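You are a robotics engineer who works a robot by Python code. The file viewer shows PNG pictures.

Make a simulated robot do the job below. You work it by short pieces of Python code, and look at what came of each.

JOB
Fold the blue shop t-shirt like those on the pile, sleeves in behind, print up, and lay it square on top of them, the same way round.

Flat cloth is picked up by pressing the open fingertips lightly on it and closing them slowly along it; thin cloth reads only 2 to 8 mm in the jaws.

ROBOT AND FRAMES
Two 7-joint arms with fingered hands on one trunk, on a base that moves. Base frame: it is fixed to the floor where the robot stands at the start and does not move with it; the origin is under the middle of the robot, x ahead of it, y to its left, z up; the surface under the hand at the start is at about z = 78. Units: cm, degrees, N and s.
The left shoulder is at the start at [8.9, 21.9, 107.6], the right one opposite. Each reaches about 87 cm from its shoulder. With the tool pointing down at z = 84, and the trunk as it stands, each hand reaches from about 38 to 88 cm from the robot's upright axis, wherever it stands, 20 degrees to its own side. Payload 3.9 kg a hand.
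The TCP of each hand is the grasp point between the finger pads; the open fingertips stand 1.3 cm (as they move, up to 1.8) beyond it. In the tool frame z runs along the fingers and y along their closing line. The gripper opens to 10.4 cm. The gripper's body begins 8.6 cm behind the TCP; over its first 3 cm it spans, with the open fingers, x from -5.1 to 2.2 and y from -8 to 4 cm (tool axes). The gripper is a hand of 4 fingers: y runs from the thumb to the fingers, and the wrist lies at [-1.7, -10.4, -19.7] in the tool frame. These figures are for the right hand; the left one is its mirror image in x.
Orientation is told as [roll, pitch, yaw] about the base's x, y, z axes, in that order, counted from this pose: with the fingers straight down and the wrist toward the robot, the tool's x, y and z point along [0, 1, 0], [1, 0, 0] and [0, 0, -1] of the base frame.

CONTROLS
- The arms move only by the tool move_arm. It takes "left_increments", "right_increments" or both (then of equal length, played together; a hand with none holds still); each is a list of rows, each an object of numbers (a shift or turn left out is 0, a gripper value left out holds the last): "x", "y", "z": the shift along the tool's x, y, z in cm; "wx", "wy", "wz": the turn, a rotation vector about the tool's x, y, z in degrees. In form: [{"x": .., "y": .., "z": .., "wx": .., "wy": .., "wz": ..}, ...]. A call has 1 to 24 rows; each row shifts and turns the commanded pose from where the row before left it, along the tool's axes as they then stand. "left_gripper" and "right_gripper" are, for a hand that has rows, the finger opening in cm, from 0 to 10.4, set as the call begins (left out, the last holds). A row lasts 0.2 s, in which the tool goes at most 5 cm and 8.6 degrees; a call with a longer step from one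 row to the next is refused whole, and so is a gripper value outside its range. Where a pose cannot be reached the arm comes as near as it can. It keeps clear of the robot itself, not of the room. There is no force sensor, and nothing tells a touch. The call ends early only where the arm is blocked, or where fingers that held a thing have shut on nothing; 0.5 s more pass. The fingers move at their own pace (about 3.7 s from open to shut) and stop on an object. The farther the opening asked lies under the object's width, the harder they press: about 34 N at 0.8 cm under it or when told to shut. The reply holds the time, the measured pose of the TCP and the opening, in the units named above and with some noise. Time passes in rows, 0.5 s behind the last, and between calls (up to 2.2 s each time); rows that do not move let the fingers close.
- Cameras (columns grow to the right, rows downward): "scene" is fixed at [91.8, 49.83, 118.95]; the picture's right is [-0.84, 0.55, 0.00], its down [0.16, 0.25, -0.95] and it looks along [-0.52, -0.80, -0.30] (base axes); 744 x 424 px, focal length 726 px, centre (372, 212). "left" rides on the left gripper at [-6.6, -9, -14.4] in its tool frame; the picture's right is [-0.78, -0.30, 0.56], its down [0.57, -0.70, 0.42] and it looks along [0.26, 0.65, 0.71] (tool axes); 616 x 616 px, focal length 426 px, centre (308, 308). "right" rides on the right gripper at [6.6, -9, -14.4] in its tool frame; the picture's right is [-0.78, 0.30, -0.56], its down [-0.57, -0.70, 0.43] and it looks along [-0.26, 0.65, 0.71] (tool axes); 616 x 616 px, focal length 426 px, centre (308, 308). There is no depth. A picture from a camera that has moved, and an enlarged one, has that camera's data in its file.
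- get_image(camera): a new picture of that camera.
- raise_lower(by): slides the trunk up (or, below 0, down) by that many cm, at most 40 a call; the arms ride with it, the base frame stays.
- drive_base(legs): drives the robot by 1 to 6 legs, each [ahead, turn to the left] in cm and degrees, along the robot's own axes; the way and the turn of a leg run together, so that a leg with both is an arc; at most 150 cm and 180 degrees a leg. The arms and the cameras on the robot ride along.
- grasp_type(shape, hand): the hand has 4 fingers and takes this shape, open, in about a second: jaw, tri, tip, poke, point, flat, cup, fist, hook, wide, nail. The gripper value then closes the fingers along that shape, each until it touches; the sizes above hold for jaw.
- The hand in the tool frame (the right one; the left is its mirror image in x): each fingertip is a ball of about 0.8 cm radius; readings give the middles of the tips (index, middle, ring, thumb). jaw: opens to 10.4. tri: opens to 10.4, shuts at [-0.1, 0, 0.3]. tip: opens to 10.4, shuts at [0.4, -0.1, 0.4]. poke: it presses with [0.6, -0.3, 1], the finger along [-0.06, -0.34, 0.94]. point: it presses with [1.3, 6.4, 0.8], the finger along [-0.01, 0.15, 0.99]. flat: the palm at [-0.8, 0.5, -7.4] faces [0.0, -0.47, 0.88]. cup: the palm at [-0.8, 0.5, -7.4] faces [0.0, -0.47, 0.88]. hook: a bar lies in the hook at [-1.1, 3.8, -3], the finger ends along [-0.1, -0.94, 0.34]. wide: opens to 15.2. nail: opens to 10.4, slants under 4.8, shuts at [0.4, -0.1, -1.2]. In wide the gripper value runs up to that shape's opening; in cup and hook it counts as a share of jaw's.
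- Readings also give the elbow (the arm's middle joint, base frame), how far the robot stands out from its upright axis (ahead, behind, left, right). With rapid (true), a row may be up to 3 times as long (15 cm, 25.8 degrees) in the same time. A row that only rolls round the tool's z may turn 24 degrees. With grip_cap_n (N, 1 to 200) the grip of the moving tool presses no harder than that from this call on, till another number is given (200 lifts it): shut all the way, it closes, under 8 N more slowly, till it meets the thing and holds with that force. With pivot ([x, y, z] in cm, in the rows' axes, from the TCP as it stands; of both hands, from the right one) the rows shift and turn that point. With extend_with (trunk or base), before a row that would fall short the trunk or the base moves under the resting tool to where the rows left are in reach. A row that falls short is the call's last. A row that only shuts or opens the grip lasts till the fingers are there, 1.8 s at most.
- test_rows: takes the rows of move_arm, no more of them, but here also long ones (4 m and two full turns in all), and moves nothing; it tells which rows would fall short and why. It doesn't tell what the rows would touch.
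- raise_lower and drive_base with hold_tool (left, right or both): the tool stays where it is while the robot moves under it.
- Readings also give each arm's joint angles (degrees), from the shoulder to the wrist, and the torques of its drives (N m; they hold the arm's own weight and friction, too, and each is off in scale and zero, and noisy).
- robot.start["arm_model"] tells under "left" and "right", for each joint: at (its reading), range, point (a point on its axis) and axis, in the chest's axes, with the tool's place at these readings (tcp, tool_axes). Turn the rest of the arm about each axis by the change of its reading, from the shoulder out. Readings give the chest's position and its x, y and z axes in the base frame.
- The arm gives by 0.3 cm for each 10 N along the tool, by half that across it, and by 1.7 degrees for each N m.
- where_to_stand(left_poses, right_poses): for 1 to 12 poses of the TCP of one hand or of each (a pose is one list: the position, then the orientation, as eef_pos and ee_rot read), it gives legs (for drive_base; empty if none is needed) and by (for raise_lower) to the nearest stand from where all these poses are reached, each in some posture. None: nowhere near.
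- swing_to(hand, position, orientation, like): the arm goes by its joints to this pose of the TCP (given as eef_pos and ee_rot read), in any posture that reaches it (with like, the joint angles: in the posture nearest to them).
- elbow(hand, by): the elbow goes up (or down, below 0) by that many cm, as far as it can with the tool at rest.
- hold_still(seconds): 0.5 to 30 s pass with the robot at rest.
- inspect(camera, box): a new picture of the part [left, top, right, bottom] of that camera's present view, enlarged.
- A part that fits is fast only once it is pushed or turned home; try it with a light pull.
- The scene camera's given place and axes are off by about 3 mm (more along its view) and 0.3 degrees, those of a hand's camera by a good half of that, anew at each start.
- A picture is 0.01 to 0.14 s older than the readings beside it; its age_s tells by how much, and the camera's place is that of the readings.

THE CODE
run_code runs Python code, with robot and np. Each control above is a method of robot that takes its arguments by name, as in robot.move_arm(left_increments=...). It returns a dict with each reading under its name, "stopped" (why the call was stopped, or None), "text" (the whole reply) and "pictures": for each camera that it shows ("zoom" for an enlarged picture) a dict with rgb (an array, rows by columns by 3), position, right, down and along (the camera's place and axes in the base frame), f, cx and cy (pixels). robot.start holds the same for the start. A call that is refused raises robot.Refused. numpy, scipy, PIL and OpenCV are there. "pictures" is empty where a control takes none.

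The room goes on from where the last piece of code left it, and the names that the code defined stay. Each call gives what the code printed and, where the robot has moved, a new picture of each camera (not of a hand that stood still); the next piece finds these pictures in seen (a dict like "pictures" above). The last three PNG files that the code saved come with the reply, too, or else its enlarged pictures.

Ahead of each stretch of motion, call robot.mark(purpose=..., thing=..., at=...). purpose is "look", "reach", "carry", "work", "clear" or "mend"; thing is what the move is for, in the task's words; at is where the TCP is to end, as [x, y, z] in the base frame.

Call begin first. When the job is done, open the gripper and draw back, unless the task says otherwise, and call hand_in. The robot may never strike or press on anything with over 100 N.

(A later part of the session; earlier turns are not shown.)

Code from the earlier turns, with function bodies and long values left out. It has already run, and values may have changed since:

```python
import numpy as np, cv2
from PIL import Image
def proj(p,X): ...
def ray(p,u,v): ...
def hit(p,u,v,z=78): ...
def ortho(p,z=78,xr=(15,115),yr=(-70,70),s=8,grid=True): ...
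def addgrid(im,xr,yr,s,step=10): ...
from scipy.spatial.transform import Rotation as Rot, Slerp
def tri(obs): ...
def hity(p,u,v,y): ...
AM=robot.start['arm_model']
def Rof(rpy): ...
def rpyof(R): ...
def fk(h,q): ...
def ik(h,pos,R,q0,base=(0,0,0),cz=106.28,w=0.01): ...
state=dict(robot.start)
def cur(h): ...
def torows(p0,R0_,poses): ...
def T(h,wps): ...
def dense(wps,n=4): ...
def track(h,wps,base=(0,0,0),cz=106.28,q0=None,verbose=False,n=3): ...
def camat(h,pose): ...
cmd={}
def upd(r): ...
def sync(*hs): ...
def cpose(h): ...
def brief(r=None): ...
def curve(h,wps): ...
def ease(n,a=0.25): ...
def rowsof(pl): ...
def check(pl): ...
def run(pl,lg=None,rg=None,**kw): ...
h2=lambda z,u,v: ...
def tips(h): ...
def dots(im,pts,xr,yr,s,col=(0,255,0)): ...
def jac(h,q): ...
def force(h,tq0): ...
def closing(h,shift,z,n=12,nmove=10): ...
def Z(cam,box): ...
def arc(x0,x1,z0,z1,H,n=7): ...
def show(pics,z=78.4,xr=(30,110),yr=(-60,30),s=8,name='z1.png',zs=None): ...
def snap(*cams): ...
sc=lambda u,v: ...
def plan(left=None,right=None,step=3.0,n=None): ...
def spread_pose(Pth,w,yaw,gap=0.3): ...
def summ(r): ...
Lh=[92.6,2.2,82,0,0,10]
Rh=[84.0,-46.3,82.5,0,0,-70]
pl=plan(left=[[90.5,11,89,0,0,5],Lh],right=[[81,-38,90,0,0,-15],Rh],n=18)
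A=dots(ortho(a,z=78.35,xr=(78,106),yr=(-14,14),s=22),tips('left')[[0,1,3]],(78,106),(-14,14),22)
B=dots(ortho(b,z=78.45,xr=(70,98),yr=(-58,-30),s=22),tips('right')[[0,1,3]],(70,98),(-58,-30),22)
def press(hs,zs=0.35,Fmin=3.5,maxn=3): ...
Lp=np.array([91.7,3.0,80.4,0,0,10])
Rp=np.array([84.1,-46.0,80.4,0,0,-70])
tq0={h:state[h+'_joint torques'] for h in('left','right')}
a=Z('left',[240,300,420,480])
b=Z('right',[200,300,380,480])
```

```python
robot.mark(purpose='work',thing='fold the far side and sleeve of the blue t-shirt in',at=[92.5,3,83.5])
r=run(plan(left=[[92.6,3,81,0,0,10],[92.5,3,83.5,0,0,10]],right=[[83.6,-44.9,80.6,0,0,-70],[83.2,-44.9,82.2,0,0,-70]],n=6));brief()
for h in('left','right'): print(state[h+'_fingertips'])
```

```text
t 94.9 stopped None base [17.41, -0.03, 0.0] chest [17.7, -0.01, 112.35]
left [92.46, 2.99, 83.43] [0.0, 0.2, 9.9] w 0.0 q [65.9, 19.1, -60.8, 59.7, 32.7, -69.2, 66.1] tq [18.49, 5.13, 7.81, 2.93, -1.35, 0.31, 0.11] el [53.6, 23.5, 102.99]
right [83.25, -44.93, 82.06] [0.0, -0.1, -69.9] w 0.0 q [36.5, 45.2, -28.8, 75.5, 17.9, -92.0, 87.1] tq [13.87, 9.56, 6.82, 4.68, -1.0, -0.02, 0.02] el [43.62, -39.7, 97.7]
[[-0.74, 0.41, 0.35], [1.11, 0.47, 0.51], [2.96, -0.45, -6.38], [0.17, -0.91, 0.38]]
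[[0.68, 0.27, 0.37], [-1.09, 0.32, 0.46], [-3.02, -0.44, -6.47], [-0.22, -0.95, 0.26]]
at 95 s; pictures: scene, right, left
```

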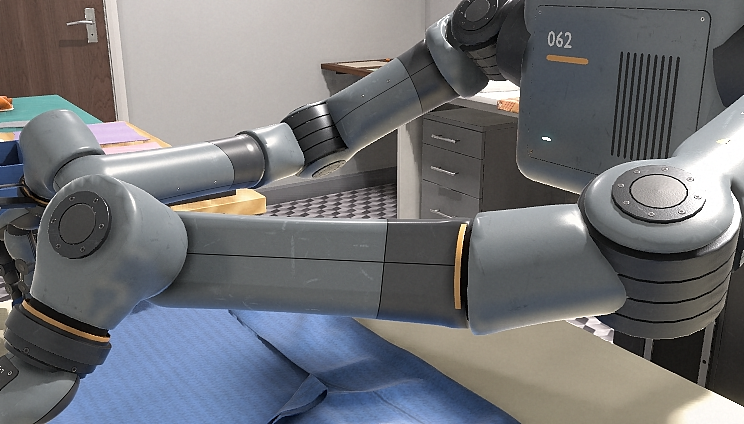

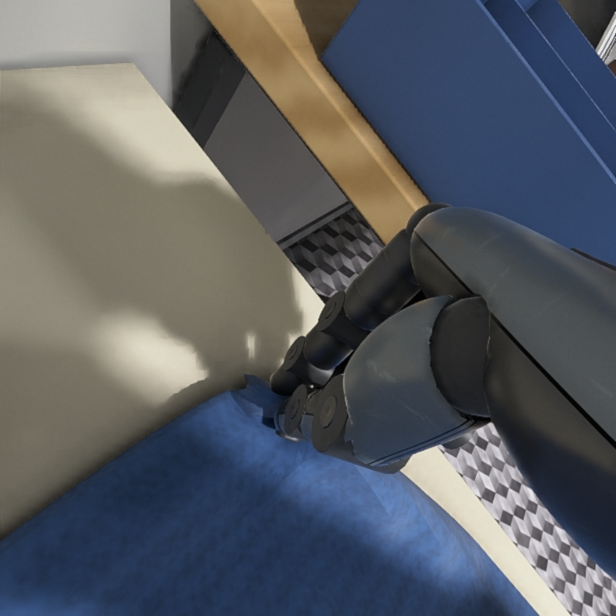

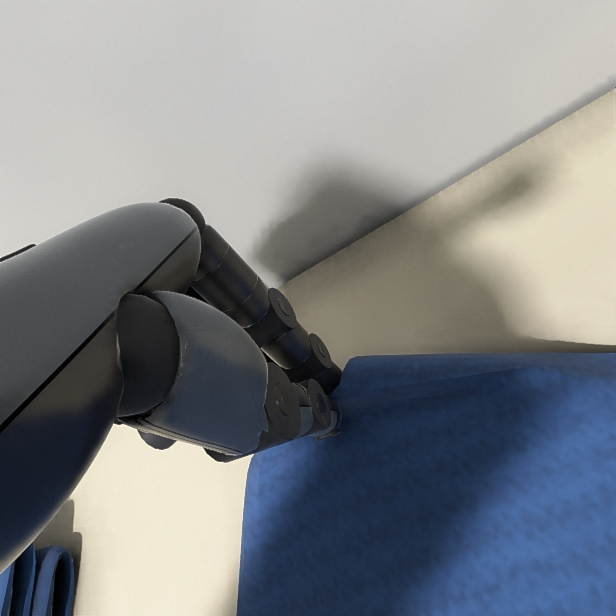

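```python
show([seen['scene']],z=79.7,xr=(40,90),yr=(-55,15),s=12)
for pe,ye in ((0,0),(-15,0),(-15,-15),(-25,-10)):
    La=[[87,3,89.5,0,pe*.1,8],[76,3,92,0,pe*.4,5+ye*.3],[65,3,88.5,0,pe*.8,ye*.7],[59,3,82,0,pe,ye]]
    Ra=[[81,-45,84,0,0,-70],[77,-45,84.8,0,0,-68],[73.5,-45,83.8,0,0,-66],[71.6,-45,81.5,0,0,-65]]
    pl=plan(left=La,right=Ra,n=18);print(pe,ye);check(pl)
```

```text
0 0
left 18 rows, max step 2.85 1.57
right 18 rows, max step 0.97 0.6
every row is in reach
left fingertips at the last pose, as now bent (base frame): [[59.4, 2.3, 81.6], [59.4, 4.1, 81.5], [58.5, 6.0, 88.4], [58.1, 3.2, 81.6]]
right fingertips at the last pose, as now bent (base frame): [[72.3, -45.0, 81.0], [70.7, -45.7, 81.0], [68.7, -45.9, 87.9], [71.0, -44.3, 81.1]]
-15 0
left 18 rows, max step 2.85 2.19
right 18 rows, max step 0.97 0.6
every row is in reach
left fingertips at the last pose, as now bent (base frame): [[59.5, 2.3, 81.7], [59.5, 4.1, 81.6], [56.8, 6.0, 88.0], [58.2, 3.2, 81.4]]
right fingertips at the last pose, as now bent (base frame): [[72.3, -45.0, 81.0], [70.7, -45.7, 81.0], [68.7, -45.9, 87.9], [71.0, -44.3, 81.1]]
-15 -15
left 18 rows, max step 2.85 3.27
right 18 rows, max step 0.97 0.6
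every row is in reach
left fingertips at the last pose, as now bent (base frame): [[59.3, 2.2, 81.7], [59.8, 3.9, 81.6], [57.7, 6.4, 88.0], [58.3, 3.4, 81.4]]
right fingertips at the last pose, as now bent (base frame): [[72.3, -45.0, 81.0], [70.7, -45.7, 81.0], [68.7, -45.9, 87.9], [71.0, -44.3, 81.1]]
-25 -10
left 18 rows, max step 2.85 3.52
right 18 rows, max step 0.97 0.6
every row is in reach
left fingertips at the last pose, as now bent (base frame): [[59.4, 2.2, 81.8], [59.8, 4.0, 81.7], [56.4, 6.5, 87.6], [58.4, 3.3, 81.2]]
right fingertips at the last pose, as now bent (base frame): [[72.3, -45.0, 81.0], [70.7, -45.7, 81.0], [68.7, -45.9, 87.9], [71.0, -44.3, 81.1]]
at 95 s; pictures: scene, z1.png
```

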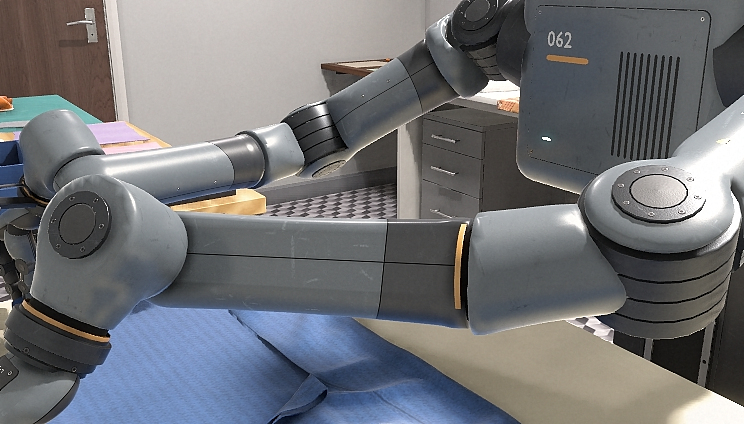

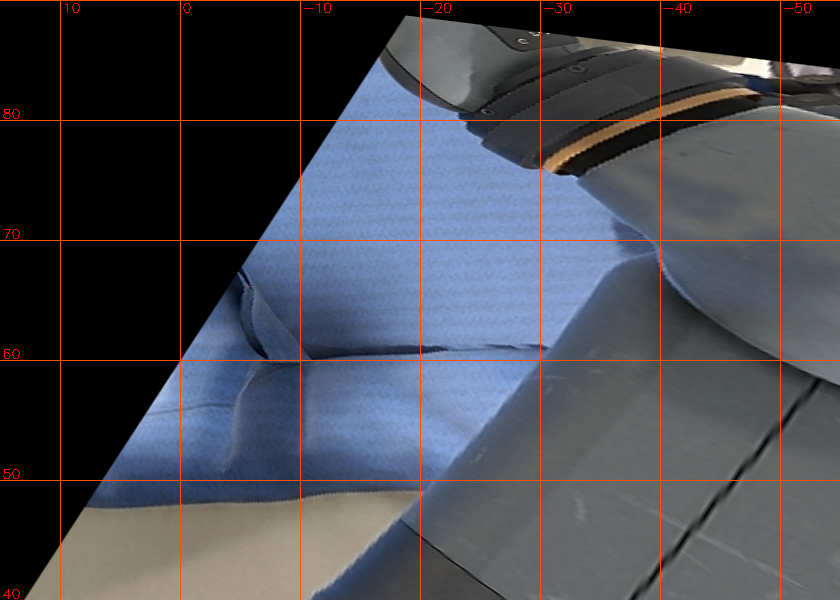

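```python
robot.mark(purpose='work',thing='fold the far side and sleeve of the blue t-shirt in',at=[59.5,2.6,82.3])
pe,ye=-22,-10
La=[[87,3,89.5,0,pe*.1,8],[76,2.8,92,0,pe*.4,5+ye*.3],[65,2.6,88.8,0,pe*.8,ye*.7],[59.5,2.6,82.3,0,pe,ye]]
Ra=[[81,-45,84,0,0,-70],[77,-45,84.8,0,0,-68],[73.8,-45,83.8,0,0,-66],[72,-45,81.5,0,0,-65]]
r=run(plan(left=La,right=Ra,n=20));brief()
a,b,c=snap('left','right','scene');show([a,b],z=78.7,xr=(40,100));show([c],z=79.3,xr=(40,100),name='z2.png')
```

```text
t 99.3 stopped None base [17.41, -0.03, 0.0] chest [17.68, -0.0, 112.32]
left [59.48, 2.53, 82.26] [0.1, -21.7, -10.0] w 0.0 q [30.6, 50.2, -81.9, 136.2, -23.3, -81.7, 88.1] tq [7.5, 2.77, 6.25, 5.92, -1.27, 0.06, 0.13] el [39.31, 41.41, 95.49]
right [71.97, -45.06, 81.45] [-0.1, -0.1, -64.9] w 0.0 q [11.6, 54.4, -17.8, 106.0, 18.4, -95.5, 88.1] tq [9.45, 10.36, 7.33, 4.49, -0.87, 0.03, 0.0] el [32.61, -44.99, 95.8]
at 99 s; pictures: scene, right, left, z1.png, z2.png
```

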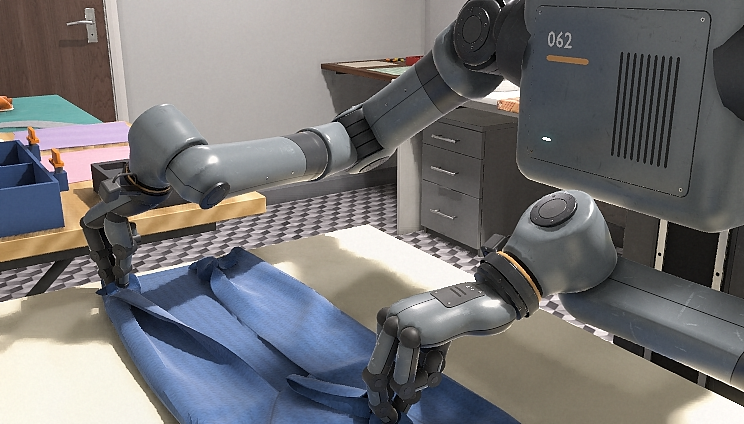

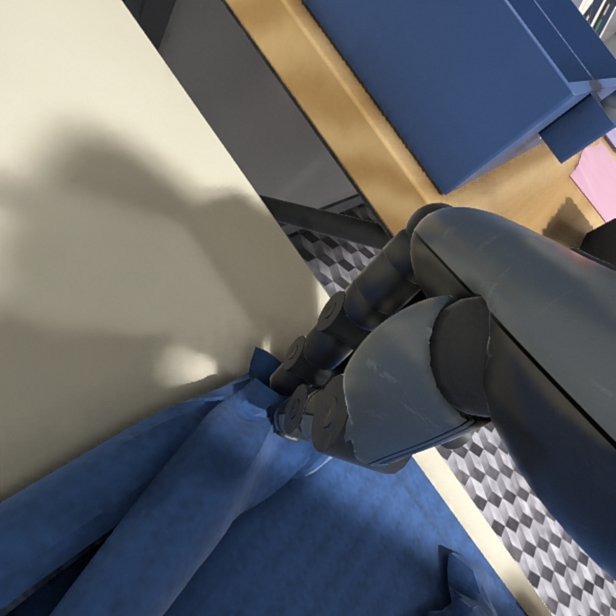

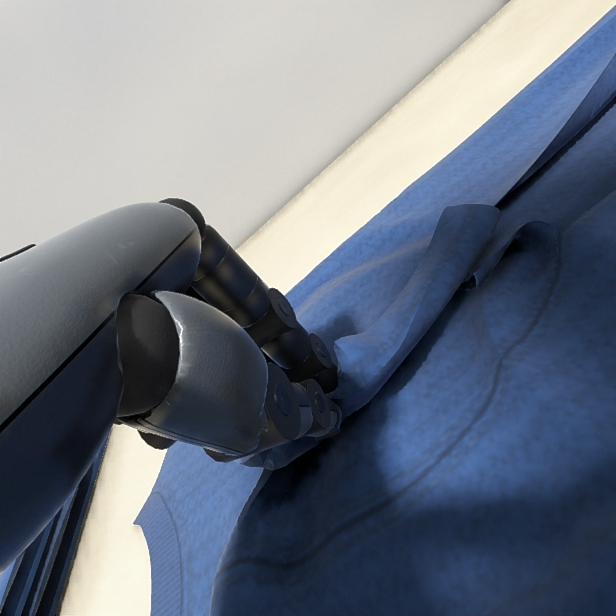

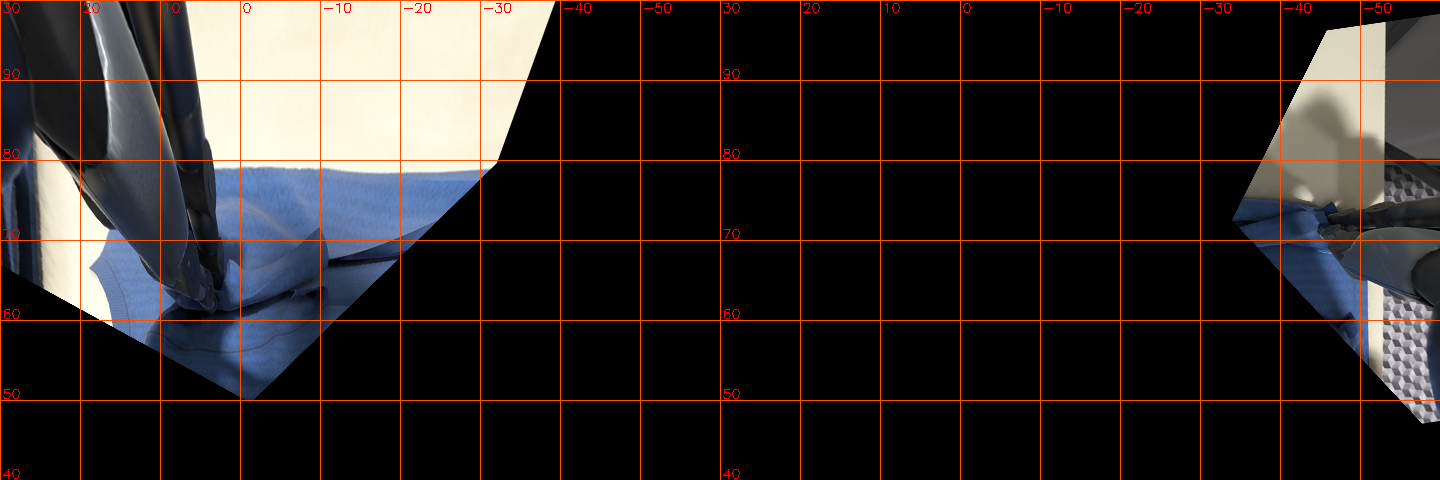

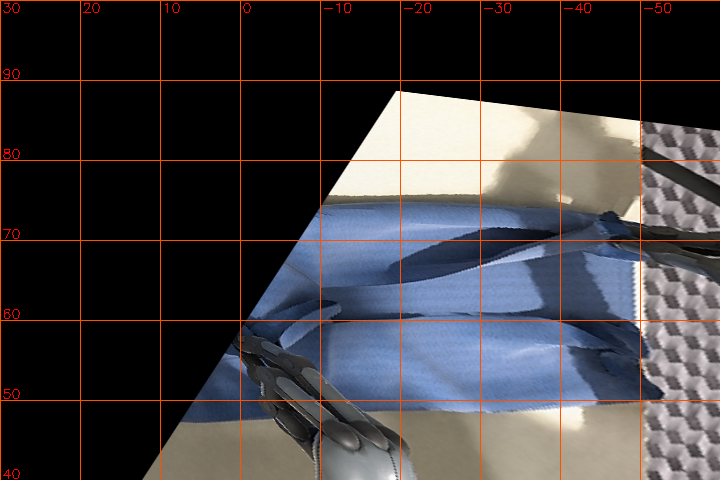

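```python
robot.mark(purpose='work',thing='fold the far side and sleeve of the blue t-shirt in',at=[57.3,2.6,81.4])
pl=plan(left=[[57.3,2.6,81.4,0,-24,-12]],right=[[72,-45,80.6,0,0,-65]],n=4);check(pl);r=run(pl)
robot.mark(purpose='clear',thing='far side of the blue t-shirt',at=[56,-8,97])
l=cpose('left');rr=cpose('right')
r=run({'left':[l+[-0.3*i,0,0.35*i,0,0,0] for i in range(1,5)],'right':[rr+[-0.15*i,0,0.2*i,0,0,0] for i in range(1,5)]},lg=3.5,rg=3.5)
brief()
pl=plan(left=[[56,2,87,0,-15,-20],[60,-2,97,0,0,-50]],right=[[71,-44.5,86,0,0,-60],[70,-42,98,0,0,10]],n=13);check(pl)
r=run(pl);brief()
a,b,c=snap('left','right','scene');show([a,b],z=79,xr=(40,100));show([c],z=79.5,xr=(40,100),name='z2.png')
```

```text
left 4 rows, max step 0.73 0.87
right 4 rows, max step 0.28 0.0
every row is in reach
left fingertips at the last pose, as now bent (base frame): [[57.6, 1.8, 81.1], [58.1, 3.6, 81.1], [55.0, 6.2, 87.0], [56.7, 2.9, 80.7]]
right fingertips at the last pose, as now bent (base frame): [[72.7, -45.0, 80.1], [71.1, -45.8, 80.1], [69.1, -45.9, 87.0], [71.4, -44.3, 80.2]]
t 102.0 stopped None base [17.41, -0.03, 0.0] chest [17.69, 0.01, 112.27]
left [56.08, 2.57, 82.86] [-0.3, -23.7, -12.0] w 3.72 q [27.9, 52.2, -85.9, 140.1, -30.9, -82.2, 88.7] tq [6.73, 3.91, 4.82, 6.23, -1.29, -0.05, 0.16] el [37.69, 42.4, 95.32]
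right [71.3, -45.08, 81.28] [-0.1, -0.1, -64.9] w 3.56 q [10.3, 55.5, -17.8, 107.4, 18.9, -95.4, 89.0] tq [9.68, 9.66, 7.14, 4.34, -1.02, 0.11, -0.03] el [32.01, -45.3, 95.98]
left 14 rows, max step 1.42 4.09
right 14 rows, max step 2.3 7.97
left hand would fall short: row 4, 5, 6, 7, 8, 9, 10, 11, 12, 13, 14 (row 4: the arm would meet the robot's body; short by 0.6 cm and 2.0 degrees; another posture of the arm reaches the last pose; with extend_with the robot looks for a place from which the rows are in reach)
left fingertips at the last pose, as now bent (base frame): [[61.0, -4.5, 96.6], [62.5, -3.2, 96.6], [61.9, 0.5, 102.4], [58.3, 0.1, 96.7]]
right fingertips at the last pose, as now bent (base frame): [[72.4, -40.7, 97.5], [72.7, -42.7, 97.5], [69.8, -45.1, 103.3], [67.3, -42.4, 97.6]]
t 103.5 stopped None base [17.41, -0.03, 0.0] chest [17.77, -0.03, 112.33]
left [56.09, 2.19, 85.96] [0.1, -16.8, -18.2] w 3.72 q [-1.5, 30.5, -58.2, 143.8, -23.8, -78.1, 45.2] tq [3.99, -0.09, 2.49, 7.0, -1.26, 0.8, 0.17] el [25.42, 34.8, 86.11]
right [70.71, -44.06, 88.76] [-0.3, 0.1, -52.5] w 3.56 q [8.7, 61.0, -9.1, 117.0, 27.4, -96.6, 77.1] tq [9.21, 10.25, 7.63, 3.67, -0.87, 0.13, -0.07] el [31.1, -47.2, 98.59]
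at 104 s; pictures: scene, right, left, z1.png, z2.png
```

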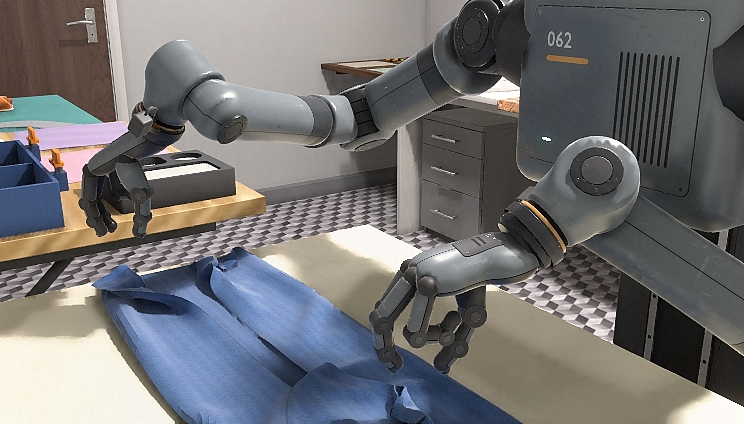

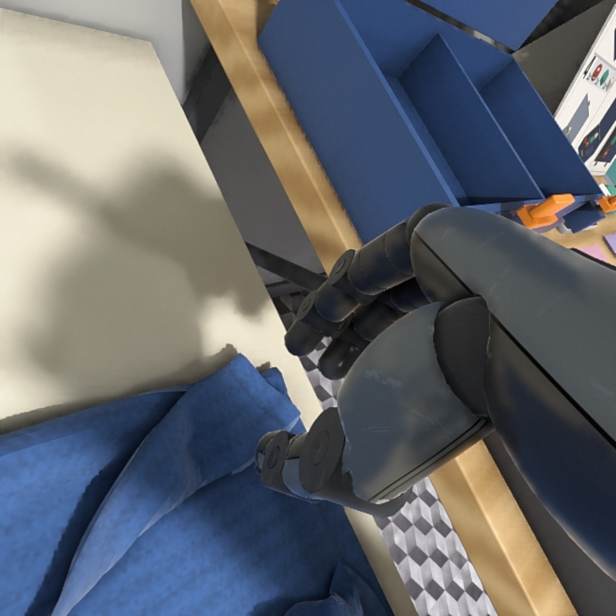

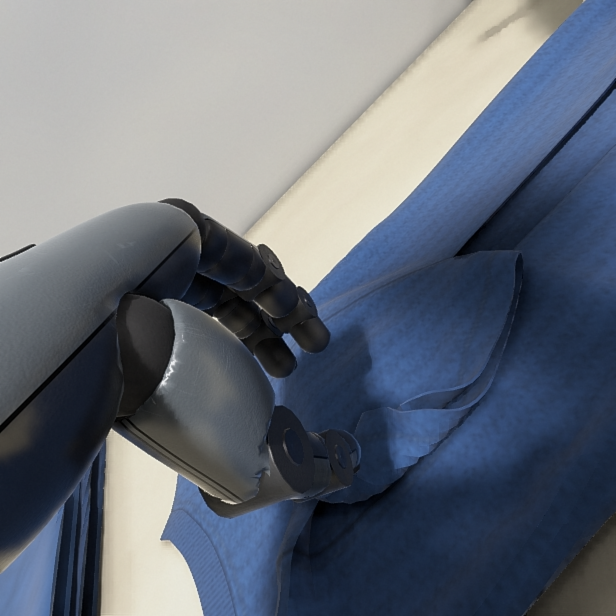

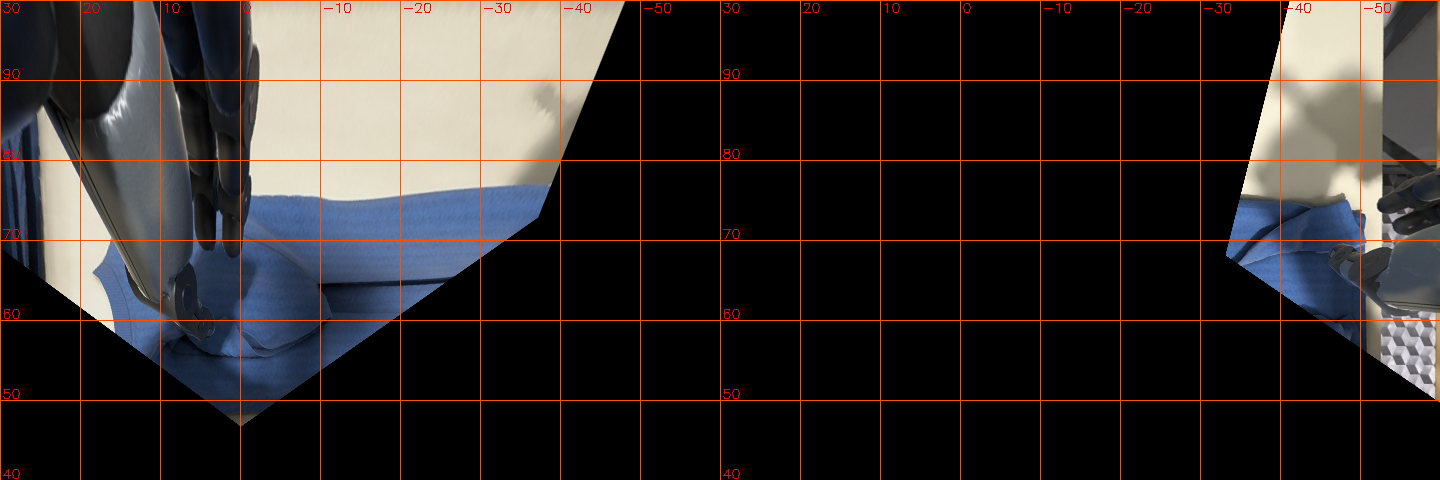

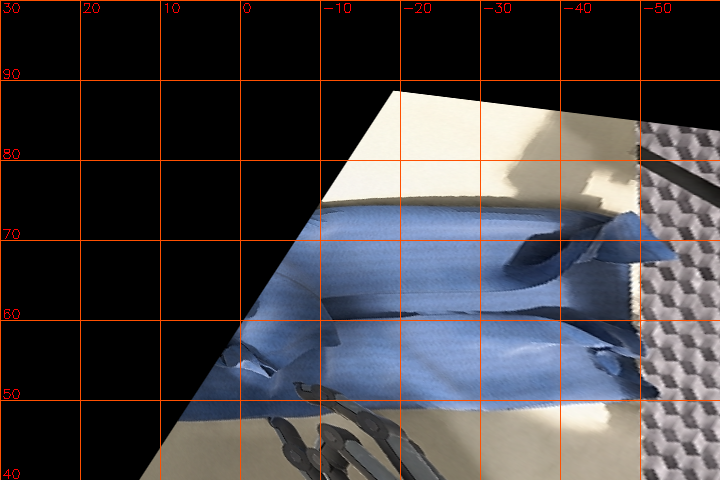

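```python
print(r['text'][-600:]);sync()
def segd(a,b,c,d,n=8):
    t=np.linspace(0,1,n)[:,None];A=a+(b-a)*t;B=c+(d-c)*t
    return np.linalg.norm(A[:,None]-B[None],axis=2).min()
def caps(h,pts,pose):
    R=Rof(pose[3:]);p=np.array(pose[:3]);sx=1 if h=='right' else -1
    L=lambda x,y,z:p+R@np.array([sx*x,y,z])
    return [(pts[1],pts[3],5.8),(pts[3],pts[5],5.0),(pts[5],L(-1.3,-2,-9),4.8),(L(-1.2,0,-8),L(-1,0,-2),4.0),(L(6.6,-9,-14.4),L(6.6,-9,-15.4),2.2)]
def boxd(P_,lo,hi): return np.linalg.norm(np.maximum(0,np.maximum(np.array(lo)-P_,P_-np.array(hi))),axis=-1).min()
ENV=dict(desk=([44.5,-150,82],[105,-54.2,86.5]),blk=([48.3,-72,86],[67,-57.6,91]),blue=([74.5,-85,86],[99,-56.5,95]),wall=([105,-200,0],[200,200,300]),wallL=([-50,61.5,0],[200,100,300]))
def clear(qs,poses,base,cz):
    C={h:caps(h,qs[h],poses[h]) for h in qs};t=np.linspace(0,1,8)[:,None]
    dd=min(segd(a,b,c,d)-r1-r2 for a,b,r1 in C['left'] for c,d,r2 in C['right'])
    Rb=Rot.from_euler('z',base[2],degrees=True).as_matrix();c0=np.array([base[0],base[1],cz])
    dc=min(boxd((a+(b-a)*t-c0)@Rb,[-10,-14,-17.7],[8,14,8])-r1 for h in C for a,b,r1 in C[h][1:])
    de=min(boxd(a+(b-a)*t,*bx)-r1 for h in C for a,b,r1 in C[h] for bx in ENV.values())
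    return dd,dc,de
QN={'left':[52,45,-55,95,35,-70,45],'right':[30,50,-15,90,55,-75,0]}
def evalpath(Lw,Rw,base,up,verbose=False,q0=None):
    q={h:np.array((q0 or QN)[h],float) for h in QN};worst=[0,99,99,99,99];cz=106.28+up
    for l,r_ in zip(Lw,Rw):
        pts={};es=[]
        for h,w in(('left',l),('right',r_)):
            q[h],e,pts[h]=ik(h,w[:3],Rof(w[3:]),q[h],base,cz);es.append(e)
        rg=np.array(AM['left']['range']);mg=min(np.minimum(q[h]-rg[:,0],rg[:,1]-q[h]).min() for h in q)
        d=clear(pts,{'left':l,'right':r_},base,cz)
        if verbose: print(np.round(l,0),np.round(r_,0),np.round(es,1),np.round(d,1),'\n    ',q['left'].round(0),q['right'].round(0),pts['left'][3].round(0),pts['right'][3].round(0))
        worst=[max(worst[0],*es),min(worst[1],mg),min(worst[2],d[0]),min(worst[3],d[1]),min(worst[4],d[2])]
    return np.round(worst,1)
ys=[(-45.5,79.6,0),(-38,92,0),(-18,101,0),(2,95,.6),(11,83,1)]
Lb=[[71,y,z,0,-20*k,-88] for y,z,k in ys];Rb_=[[53.5,y,z,0,20*k,78] for y,z,k in ys]
for base in ((17.6,0,-25),(23,-1,-22),(20,-8,-15),(17,-15,-10),(17,-15,0),(12,-15,-15),(15,-10,-20)):
    for up in (3,10): print(base,up,evalpath(Lb,Rb_,base,up))
```

```text
.6, 0.39], [-1.15, 2.59, 0.33], [-3.0, -0.68, -5.4], [0.15, -2.71, 0.31]]
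right_joint angles: [8.7, 61.0, -9.1, 117.0, 27.4, -96.6, 77.1]
right_joint torques: [9.21, 10.25, 7.63, 3.67, -0.87, 0.13, -0.07]
right_elbow: [31.1, -47.2, 98.59]
left joints allow a turn about the tool's z of: [0.0, 0.0]
right joints allow a turn about the tool's z of: [90.0, -240.0]
trunk travel left (down, up): [-57.6, 36.4]
robot x, y, heading: [17.41, -0.03, 0.0]
stands out: [58.0, 24.0, 42.0, 55.0]
chest position: [17.77, -0.03, 112.33]
chest axes: [[1.0, 0.0003, -0.0007], [-0.0003, 1.0, 0.0], [0.0007, 0.0, 1.0]]
(17.6, 0, -25) 3 [ 0.3  9.2  7.6 13.3  1.5]
(17.6, 0, -25) 10 [ 1.3 14.   7.9 13.3  1.5]
(23, -1, -22) 3 [0.1 3.3 6.1 8.4 1.5]
(23, -1, -22) 10 [0.4 2.  7.9 8.4 1.5]
(20, -8, -15) 3 [ 0.1  2.9  5.7 13.3  1.5]
(20, -8, -15) 10 [ 0.3  2.   7.2 13.2  1.5]
(17, -15, -10) 3 [ 0.1  6.3  4.1 16.3  1.5]
(17, -15, -10) 10 [ 0.1  4.2  5.7 15.8  1.5]
(17, -15, 0) 3 [ 0.8  2.   4.  18.   1.5]
(17, -15, 0) 10 [ 1.5  2.   6.3 14.3  1.5]
(12, -15, -15) 3 [ 0.1  2.   3.8 17.   1.5]
(12, -15, -15) 10 [ 0.8  2.   5.  16.9  1.5]
(15, -10, -20) 3 [ 0.1  5.   4.9 16.5  1.5]
(15, -10, -20) 10 [ 0.1  2.   6.5 15.3  1.5]
at 104 s; pictures: none, as the robot has not moved
```

```python
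def basenow():
    b=state['robot x, y, heading'];c=state['chest position'];ax=state['chest axes'][0]
    return (c[0],c[1],np.degrees(np.arctan2(ax[1],ax[0]))),c[2]-106.28
def predict(pl,every=3):
    base,up=basenow();n=len(next(iter(pl.values())))
    W={h:(pl[h] if h in pl else [cpose(h)]*n) for h in('left','right')}
    q={h:np.array(state[h+'_joint angles'],float) for h in W};worst=np.array([99.,99,99])
    for i in range(n):
        pts={};es=[]
        for h in W:
            q[h],e,pts[h]=ik(h,W[h][i][:3],Rof(W[h][i][3:]),q[h],base,106.28+up);es.append(e)
        d=clear(pts,{h:W[h][i] for h in W},base,106.28+up);worst=np.minimum(worst,d)
        if i%every==every-1 or i==n-1: print(i,np.round(es,1),'clr',np.round(d,1),'qL',q['left'].round(0),'qR',q['right'].round(0),'el',pts['left'][3].round(0),pts['right'][3].round(0))
    print('least clearance (arms, chest, room)',worst.round(1))
pl=plan(left=[[62,1.5,88,0,-10,-25],[73,-4,92,0,-3,-42],[83,-13,93,0,0,-60]],right=[[69,-40,93,0,0,0],[66,-31,94,0,0,55],[66.5,-26,93,0,0,100]],n=20)
check(pl);predict(pl)
```

```text
left 23 rows, max step 1.81 2.54
right 23 rows, max step 1.62 8.16
every row is in reach
left fingertips at the last pose, as now bent (base frame): [[83.5, -15.5, 92.7], [85.2, -14.4, 92.7], [85.2, -10.7, 98.5], [81.6, -10.5, 92.8]]
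right fingertips at the last pose, as now bent (base frame): [[65.2, -23.6, 92.7], [67.2, -23.3, 92.7], [69.6, -26.2, 98.5], [66.9, -28.7, 92.8]]
2 [0. 0.] clr [24.4  4.2  7.3] qL [ -6.  15. -49. 141. -18. -80.  26.] qR [  5.  63.  -5. 120.  32. -91.  68.] el [23. 27. 84.] [ 30. -48.  99.]
5 [0. 0.] clr [27.1  7.8  9.4] qL [  5.  10. -41. 136.  -4. -88.  20.] qR [ -1.  65.   4. 124.  42. -82.  49.] el [30. 25. 84.] [ 27. -49. 100.]
8 [0. 0.] clr [29.4 11.3 12.1] qL [ 18.   7. -34. 126.   8. -93.  14.] qR [ -4.  65.  12. 125.  58. -76.  23.] el [36. 23. 85.] [ 26. -49. 100.]
11 [0. 0.] clr [26.7 13.6 15.6] qL [ 29.   4. -29. 115.  18. -94.   9.] qR [ -3.  64.  15. 126.  75. -77.  -0.] el [42. 21. 88.] [ 27. -49. 100.]
14 [0. 0.] clr [20.5 15.9 15.1] qL [ 39.   2. -26. 101.  25. -91.   3.] qR [  4.  64.  11. 124.  89. -82. -21.] el [46. 20. 91.] [ 29. -48. 100.]
17 [0. 0.] clr [16.  18.5 13.1] qL [ 50.   0. -25.  86.  32. -87.  -4.] qR [ 15.  62.   3. 117.  99. -91. -40.] el [49. 17. 95.] [ 34. -47. 100.]
20 [0. 0.] clr [13.6 20.2 11.9] qL [ 59.  -2. -24.  72.  37. -83. -10.] qR [ 24.  59.  -3. 111. 103. -99. -53.] el [51. 15. 99.] [ 37. -46. 100.]
22 [0. 0.] clr [12.9 20.8 11.7] qL [ 62.  -2. -24.  66.  39. -81. -13.] qR [  27.   58.   -6.  109.  104. -102.  -57.] el [ 52.  15. 100.] [ 38. -45. 100.]
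least clearance (arms, chest, room) [12.9  2.8  6.6]
at 104 s; pictures: scene
```

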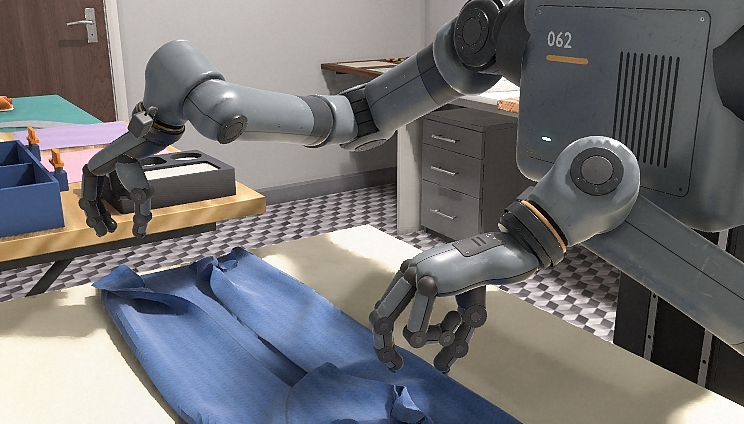

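```python
robot.mark(purpose='clear',thing='far side of the blue t-shirt',at=[56,2,90])
r=upd(robot.raise_lower(by=4));sync()
r=upd(robot.elbow(hand='left',by=14));sync();print(r['text'][:300]);brief()
pl=plan(left=[[62,1.5,90.5,0,-10,-25],[73,-4,93,0,-3,-42],[82,-12,93,0,0,-60]],right=[[69,-40,94,0,0,0],[66,-31,94,0,0,55],[66,-24,93,0,0,100]],n=20)
check(pl);predict(pl)
```

```text
time: 105.1
left_eef_pos: [56.02, 2.22, 89.96]
left_ee_rot: [0.2, -16.9, -18.1]
left_gripper_width: 3.72
left_shape: tri
left_fingertips: [[-0.93, 2.61, 0.41], [1.17, 2.5, 0.38], [2.98, -0.72, -5.44], [-0.02, -2.71, 0.26]]
left_joint angles: [-1.7, 30.4, -58.3, 143.7, -24.1, -78.0, 45.2]
left_joint 
t 105.1 stopped None base [17.41, -0.03, 0.0] chest [17.71, -0.01, 116.31]
left [56.02, 2.22, 89.96] [0.2, -16.9, -18.1] w 3.72 q [-1.7, 30.4, -58.3, 143.7, -24.1, -78.0, 45.2] tq [4.32, -1.2, 2.83, 7.13, -1.2, 0.68, 0.12] el [25.3, 34.79, 90.1]
right [70.7, -44.09, 92.75] [-0.2, 0.1, -52.6] w 3.56 q [8.8, 61.2, -9.2, 116.9, 27.5, -96.5, 77.3] tq [9.38, 10.79, 7.8, 3.86, -0.94, 0.2, -0.05] el [31.09, -47.19, 102.7]
left 23 rows, max step 1.7 2.48
right 23 rows, max step 1.58 8.17
every row is in reach
left fingertips at the last pose, as now bent (base frame): [[82.5, -14.7, 92.7], [84.2, -13.6, 92.6], [84.3, -9.8, 98.4], [80.7, -9.6, 92.7]]
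right fingertips at the last pose, as now bent (base frame): [[64.7, -21.6, 92.6], [66.6, -21.2, 92.7], [69.1, -24.1, 98.5], [66.4, -26.6, 92.8]]
2 [0. 0.] clr [24.7  4.6  9.1] qL [ -6.  17. -50. 141. -18. -79.  28.] qR [  4.  63.  -5. 120.  31. -90.  68.] el [23. 29. 88.] [ 29. -48. 103.]
5 [0. 0.] clr [27.5  8.2 10.4] qL [  4.  13. -42. 135.  -4. -85.  22.] qR [ -2.  65.   2. 123.  40. -79.  50.] el [29. 27. 88.] [ 27. -49. 104.]
8 [0. 0.] clr [29.5 11.5 12.6] qL [ 15.  10. -36. 126.   8. -88.  16.] qR [ -7.  66.   8. 124.  56. -70.  24.] el [35. 25. 89.] [ 25. -49. 105.]
11 [0. 0.] clr [27.1 13.8 15.9] qL [ 26.   8. -32. 115.  18. -89.  11.] qR [ -6.  66.  11. 125.  73. -70.  -1.] el [40. 23. 91.] [ 25. -49. 105.]
14 [0. 0.] clr [20.8 15.6 17.3] qL [ 36.   6. -30. 103.  25. -87.   5.] qR [  0.  65.   7. 123.  87. -75. -23.] el [44. 22. 94.] [ 28. -49. 105.]
17 [0. 0.] clr [15.5 17.7 16.2] qL [ 45.   3. -29.  88.  33. -83.  -3.] qR [ 13.  63.  -1. 117.  97. -85. -42.] el [48. 19. 98.] [ 33. -48. 104.]
20 [0. 0.] clr [12.6 19.4 15. ] qL [ 53.   1. -28.  76.  38. -79.  -9.] qR [ 21.  59.  -8. 113. 100. -93. -54.] el [ 50.  17. 101.] [ 36. -46. 104.]
22 [0. 0.] clr [11.8 19.9 14.7] qL [ 56.   0. -28.  71.  40. -78. -12.] qR [ 24.  58. -11. 111. 101. -95. -58.] el [ 51.  17. 102.] [ 37. -45. 104.]
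least clearance (arms, chest, room) [11.8  3.3  8.7]
at 105 s; pictures: scene, right, left
```

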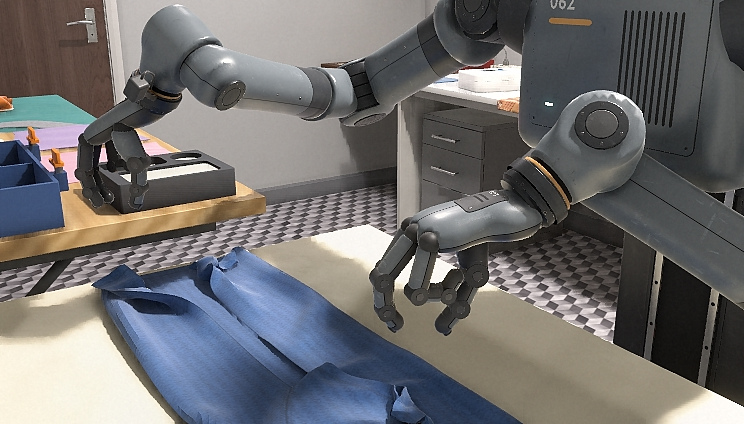

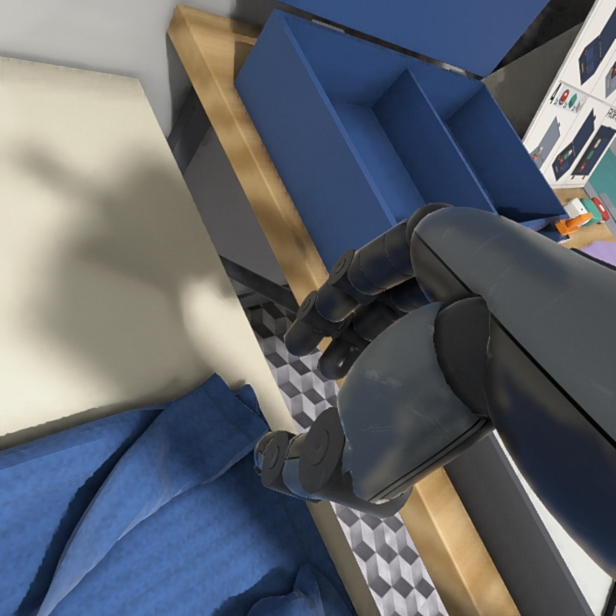

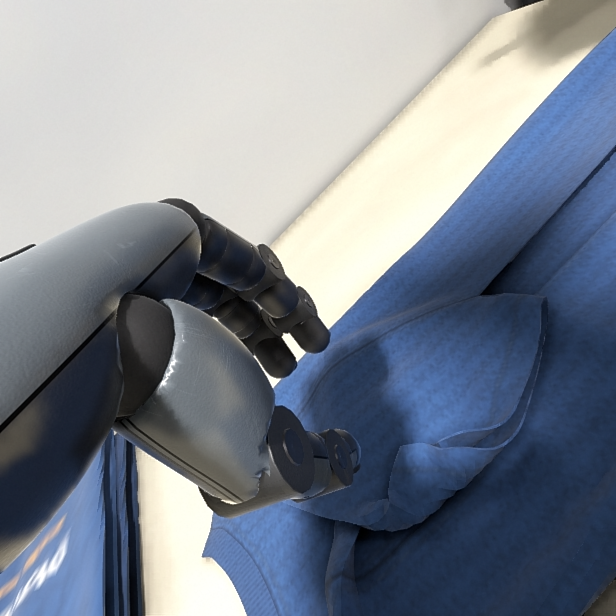

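```python
_run=run
def run(pl,lg=None,rg=None,**kw):
    n=len(next(iter(pl.values())))
    for i in range(0,n,24):
        r=_run({h:np.array(W)[i:i+24] for h,W in pl.items()},lg if i==0 else None,rg if i==0 else None,**kw)
        off=max(np.linalg.norm(cur(h)[0]-cmd[h][0]) for h in pl)
        if r['stopped'] or off>1.6:
            print('SHORT by',round(off,1),r['text'][:400]);sync(*pl.keys());raise RuntimeError('move ended short')
    return r
robot.mark(purpose='reach',thing='hem of the blue t-shirt',at=[66,-24,93])
r=run(pl,lg=6,rg=6);brief()
a,b,c=snap('left','right','scene');show([a,b],z=79,xr=(40,90),s=10)
```

```text
t 110.1 stopped None base [17.41, -0.03, 0.0] chest [17.73, -0.01, 116.3]
left [82.01, -11.97, 92.99] [0.0, 0.2, -60.0] w 5.77 q [62.5, 12.5, -44.1, 73.2, 55.8, -69.2, -3.2] tq [16.36, 3.13, 7.93, 5.32, -0.68, 0.82, 0.17] el [52.91, 21.12, 105.19]
right [66.02, -23.96, 93.04] [-0.2, 0.1, 100.1] w 5.77 q [24.9, 60.3, -12.7, 111.1, 102.9, -93.1, -58.8] tq [10.5, 8.57, 8.02, 3.35, -0.03, 0.38, 0.0] el [37.31, -46.1, 104.7]
at 110 s; pictures: scene, right, left, z1.png
```

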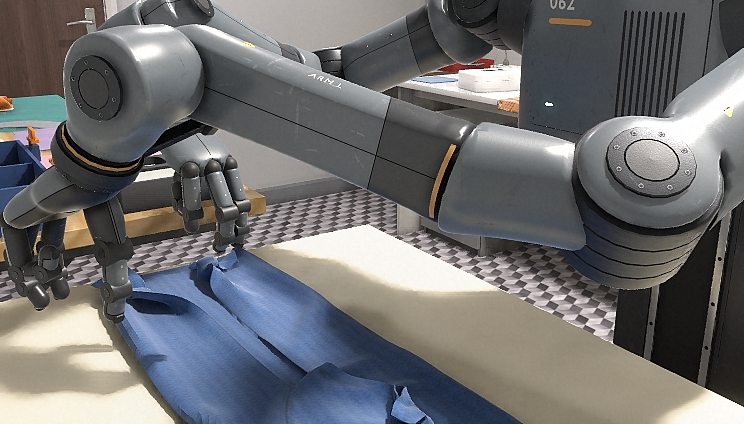

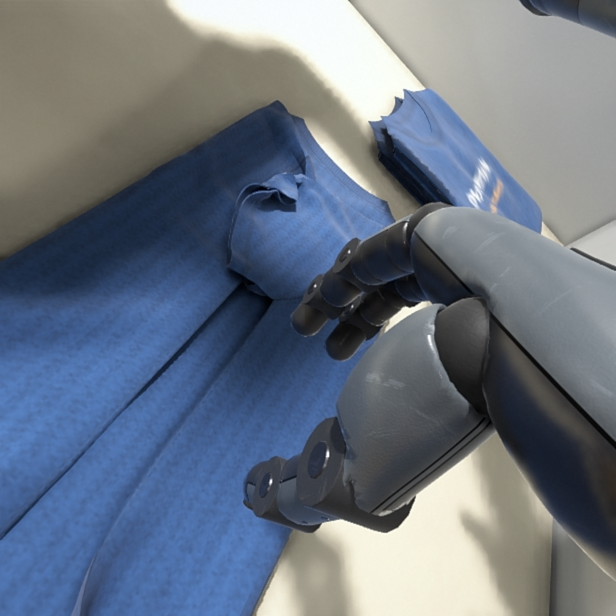

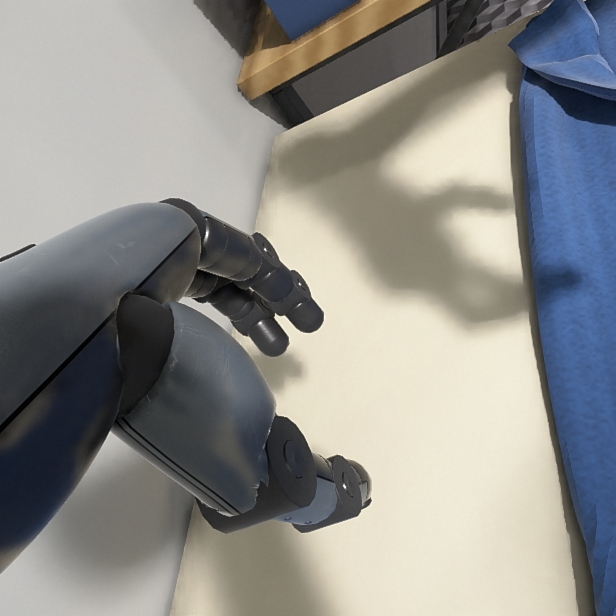

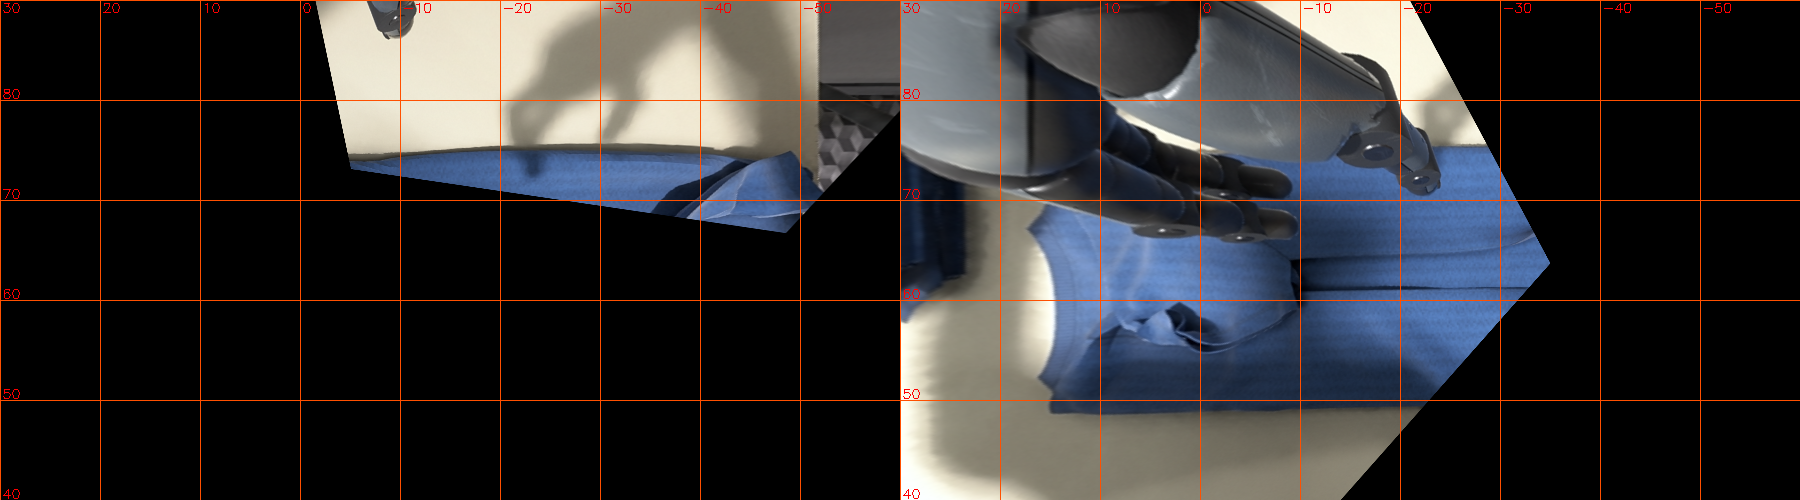

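```python
R9=seen['right'];L9=seen['left']
zA=Z('right',[200,90,420,310]);zS=Z('scene',[290,345,450,424])
Image.fromarray(np.hstack([np.clip(zA['rgb']*1.3,0,255).astype(np.uint8),np.pad(zS['rgb'],((0,616-424),(0,0),(0,0)))])).save('z1.png')
show([zA],z=78.4,xr=(44,78),yr=(-14,26),s=20,name='z2.png')
```

```text
at 110 s; pictures: z1.png, z2.png
```

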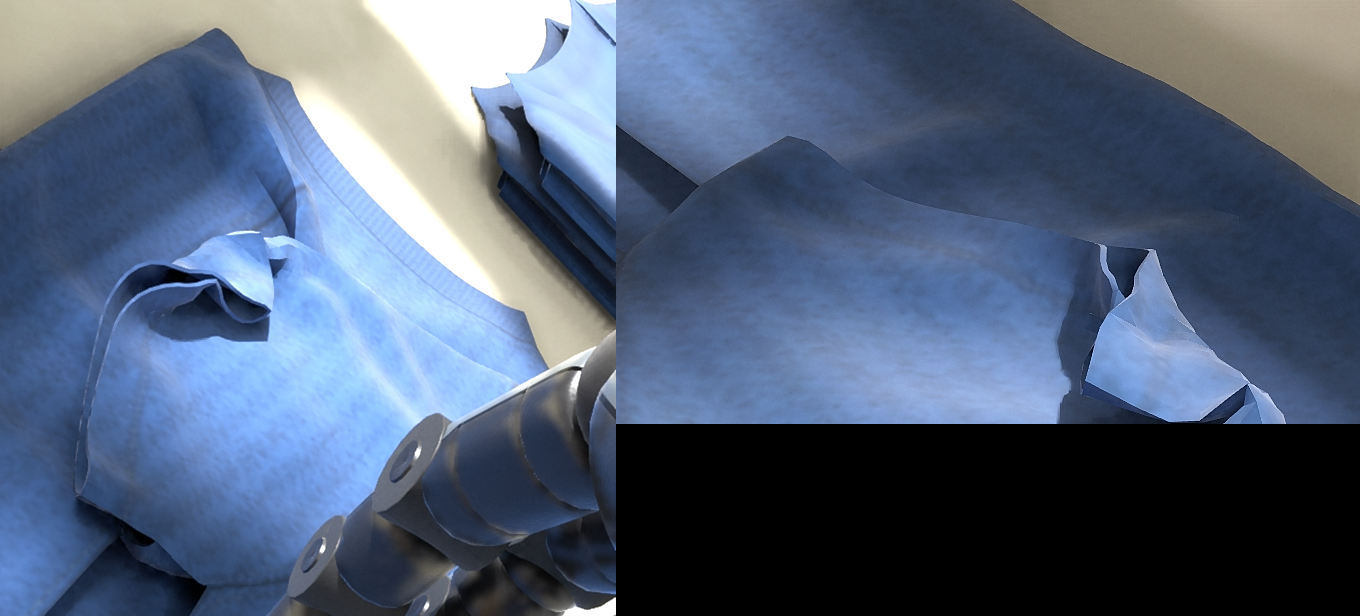

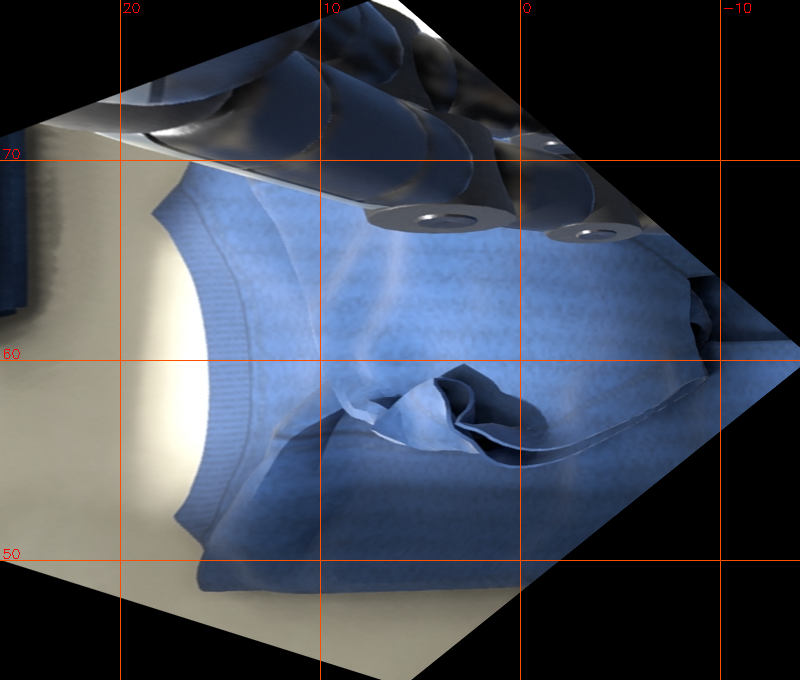

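```python
robot.mark(purpose='reach',thing='hem of the blue t-shirt',at=[52.5,-43.2,93])
r=upd(robot.drive_base(legs=[[2.5,-26]]));sync();brief();print(basenow())
a,b,c=snap('left','right','scene');show([a,b],z=79,xr=(42,82),yr=(-58,-18),s=18)
```

```text
t 112.2 stopped None base [19.97, -0.14, -26.4] chest [20.09, -0.62, 116.31]
left [72.43, -39.94, 93.04] [-0.1, 0.0, -86.4] w 5.8 q [62.4, 12.5, -44.0, 73.2, 55.8, -69.1, -3.3] tq [16.46, 3.23, 8.04, 4.72, -0.63, 0.82, 0.08] el [60.99, 2.71, 105.21]
right [52.72, -43.56, 93.03] [-0.2, 0.1, 73.6] w 5.77 q [24.9, 60.3, -12.6, 111.1, 102.9, -93.1, -58.8] tq [10.53, 9.34, 7.86, 3.62, 0.01, 0.32, -0.03] el [17.2, -50.6, 104.7]
((20.09, -0.62, np.float64(-26.378003323868345)), 10.030000000000001)
at 112 s; pictures: scene, right, left, z1.png
```

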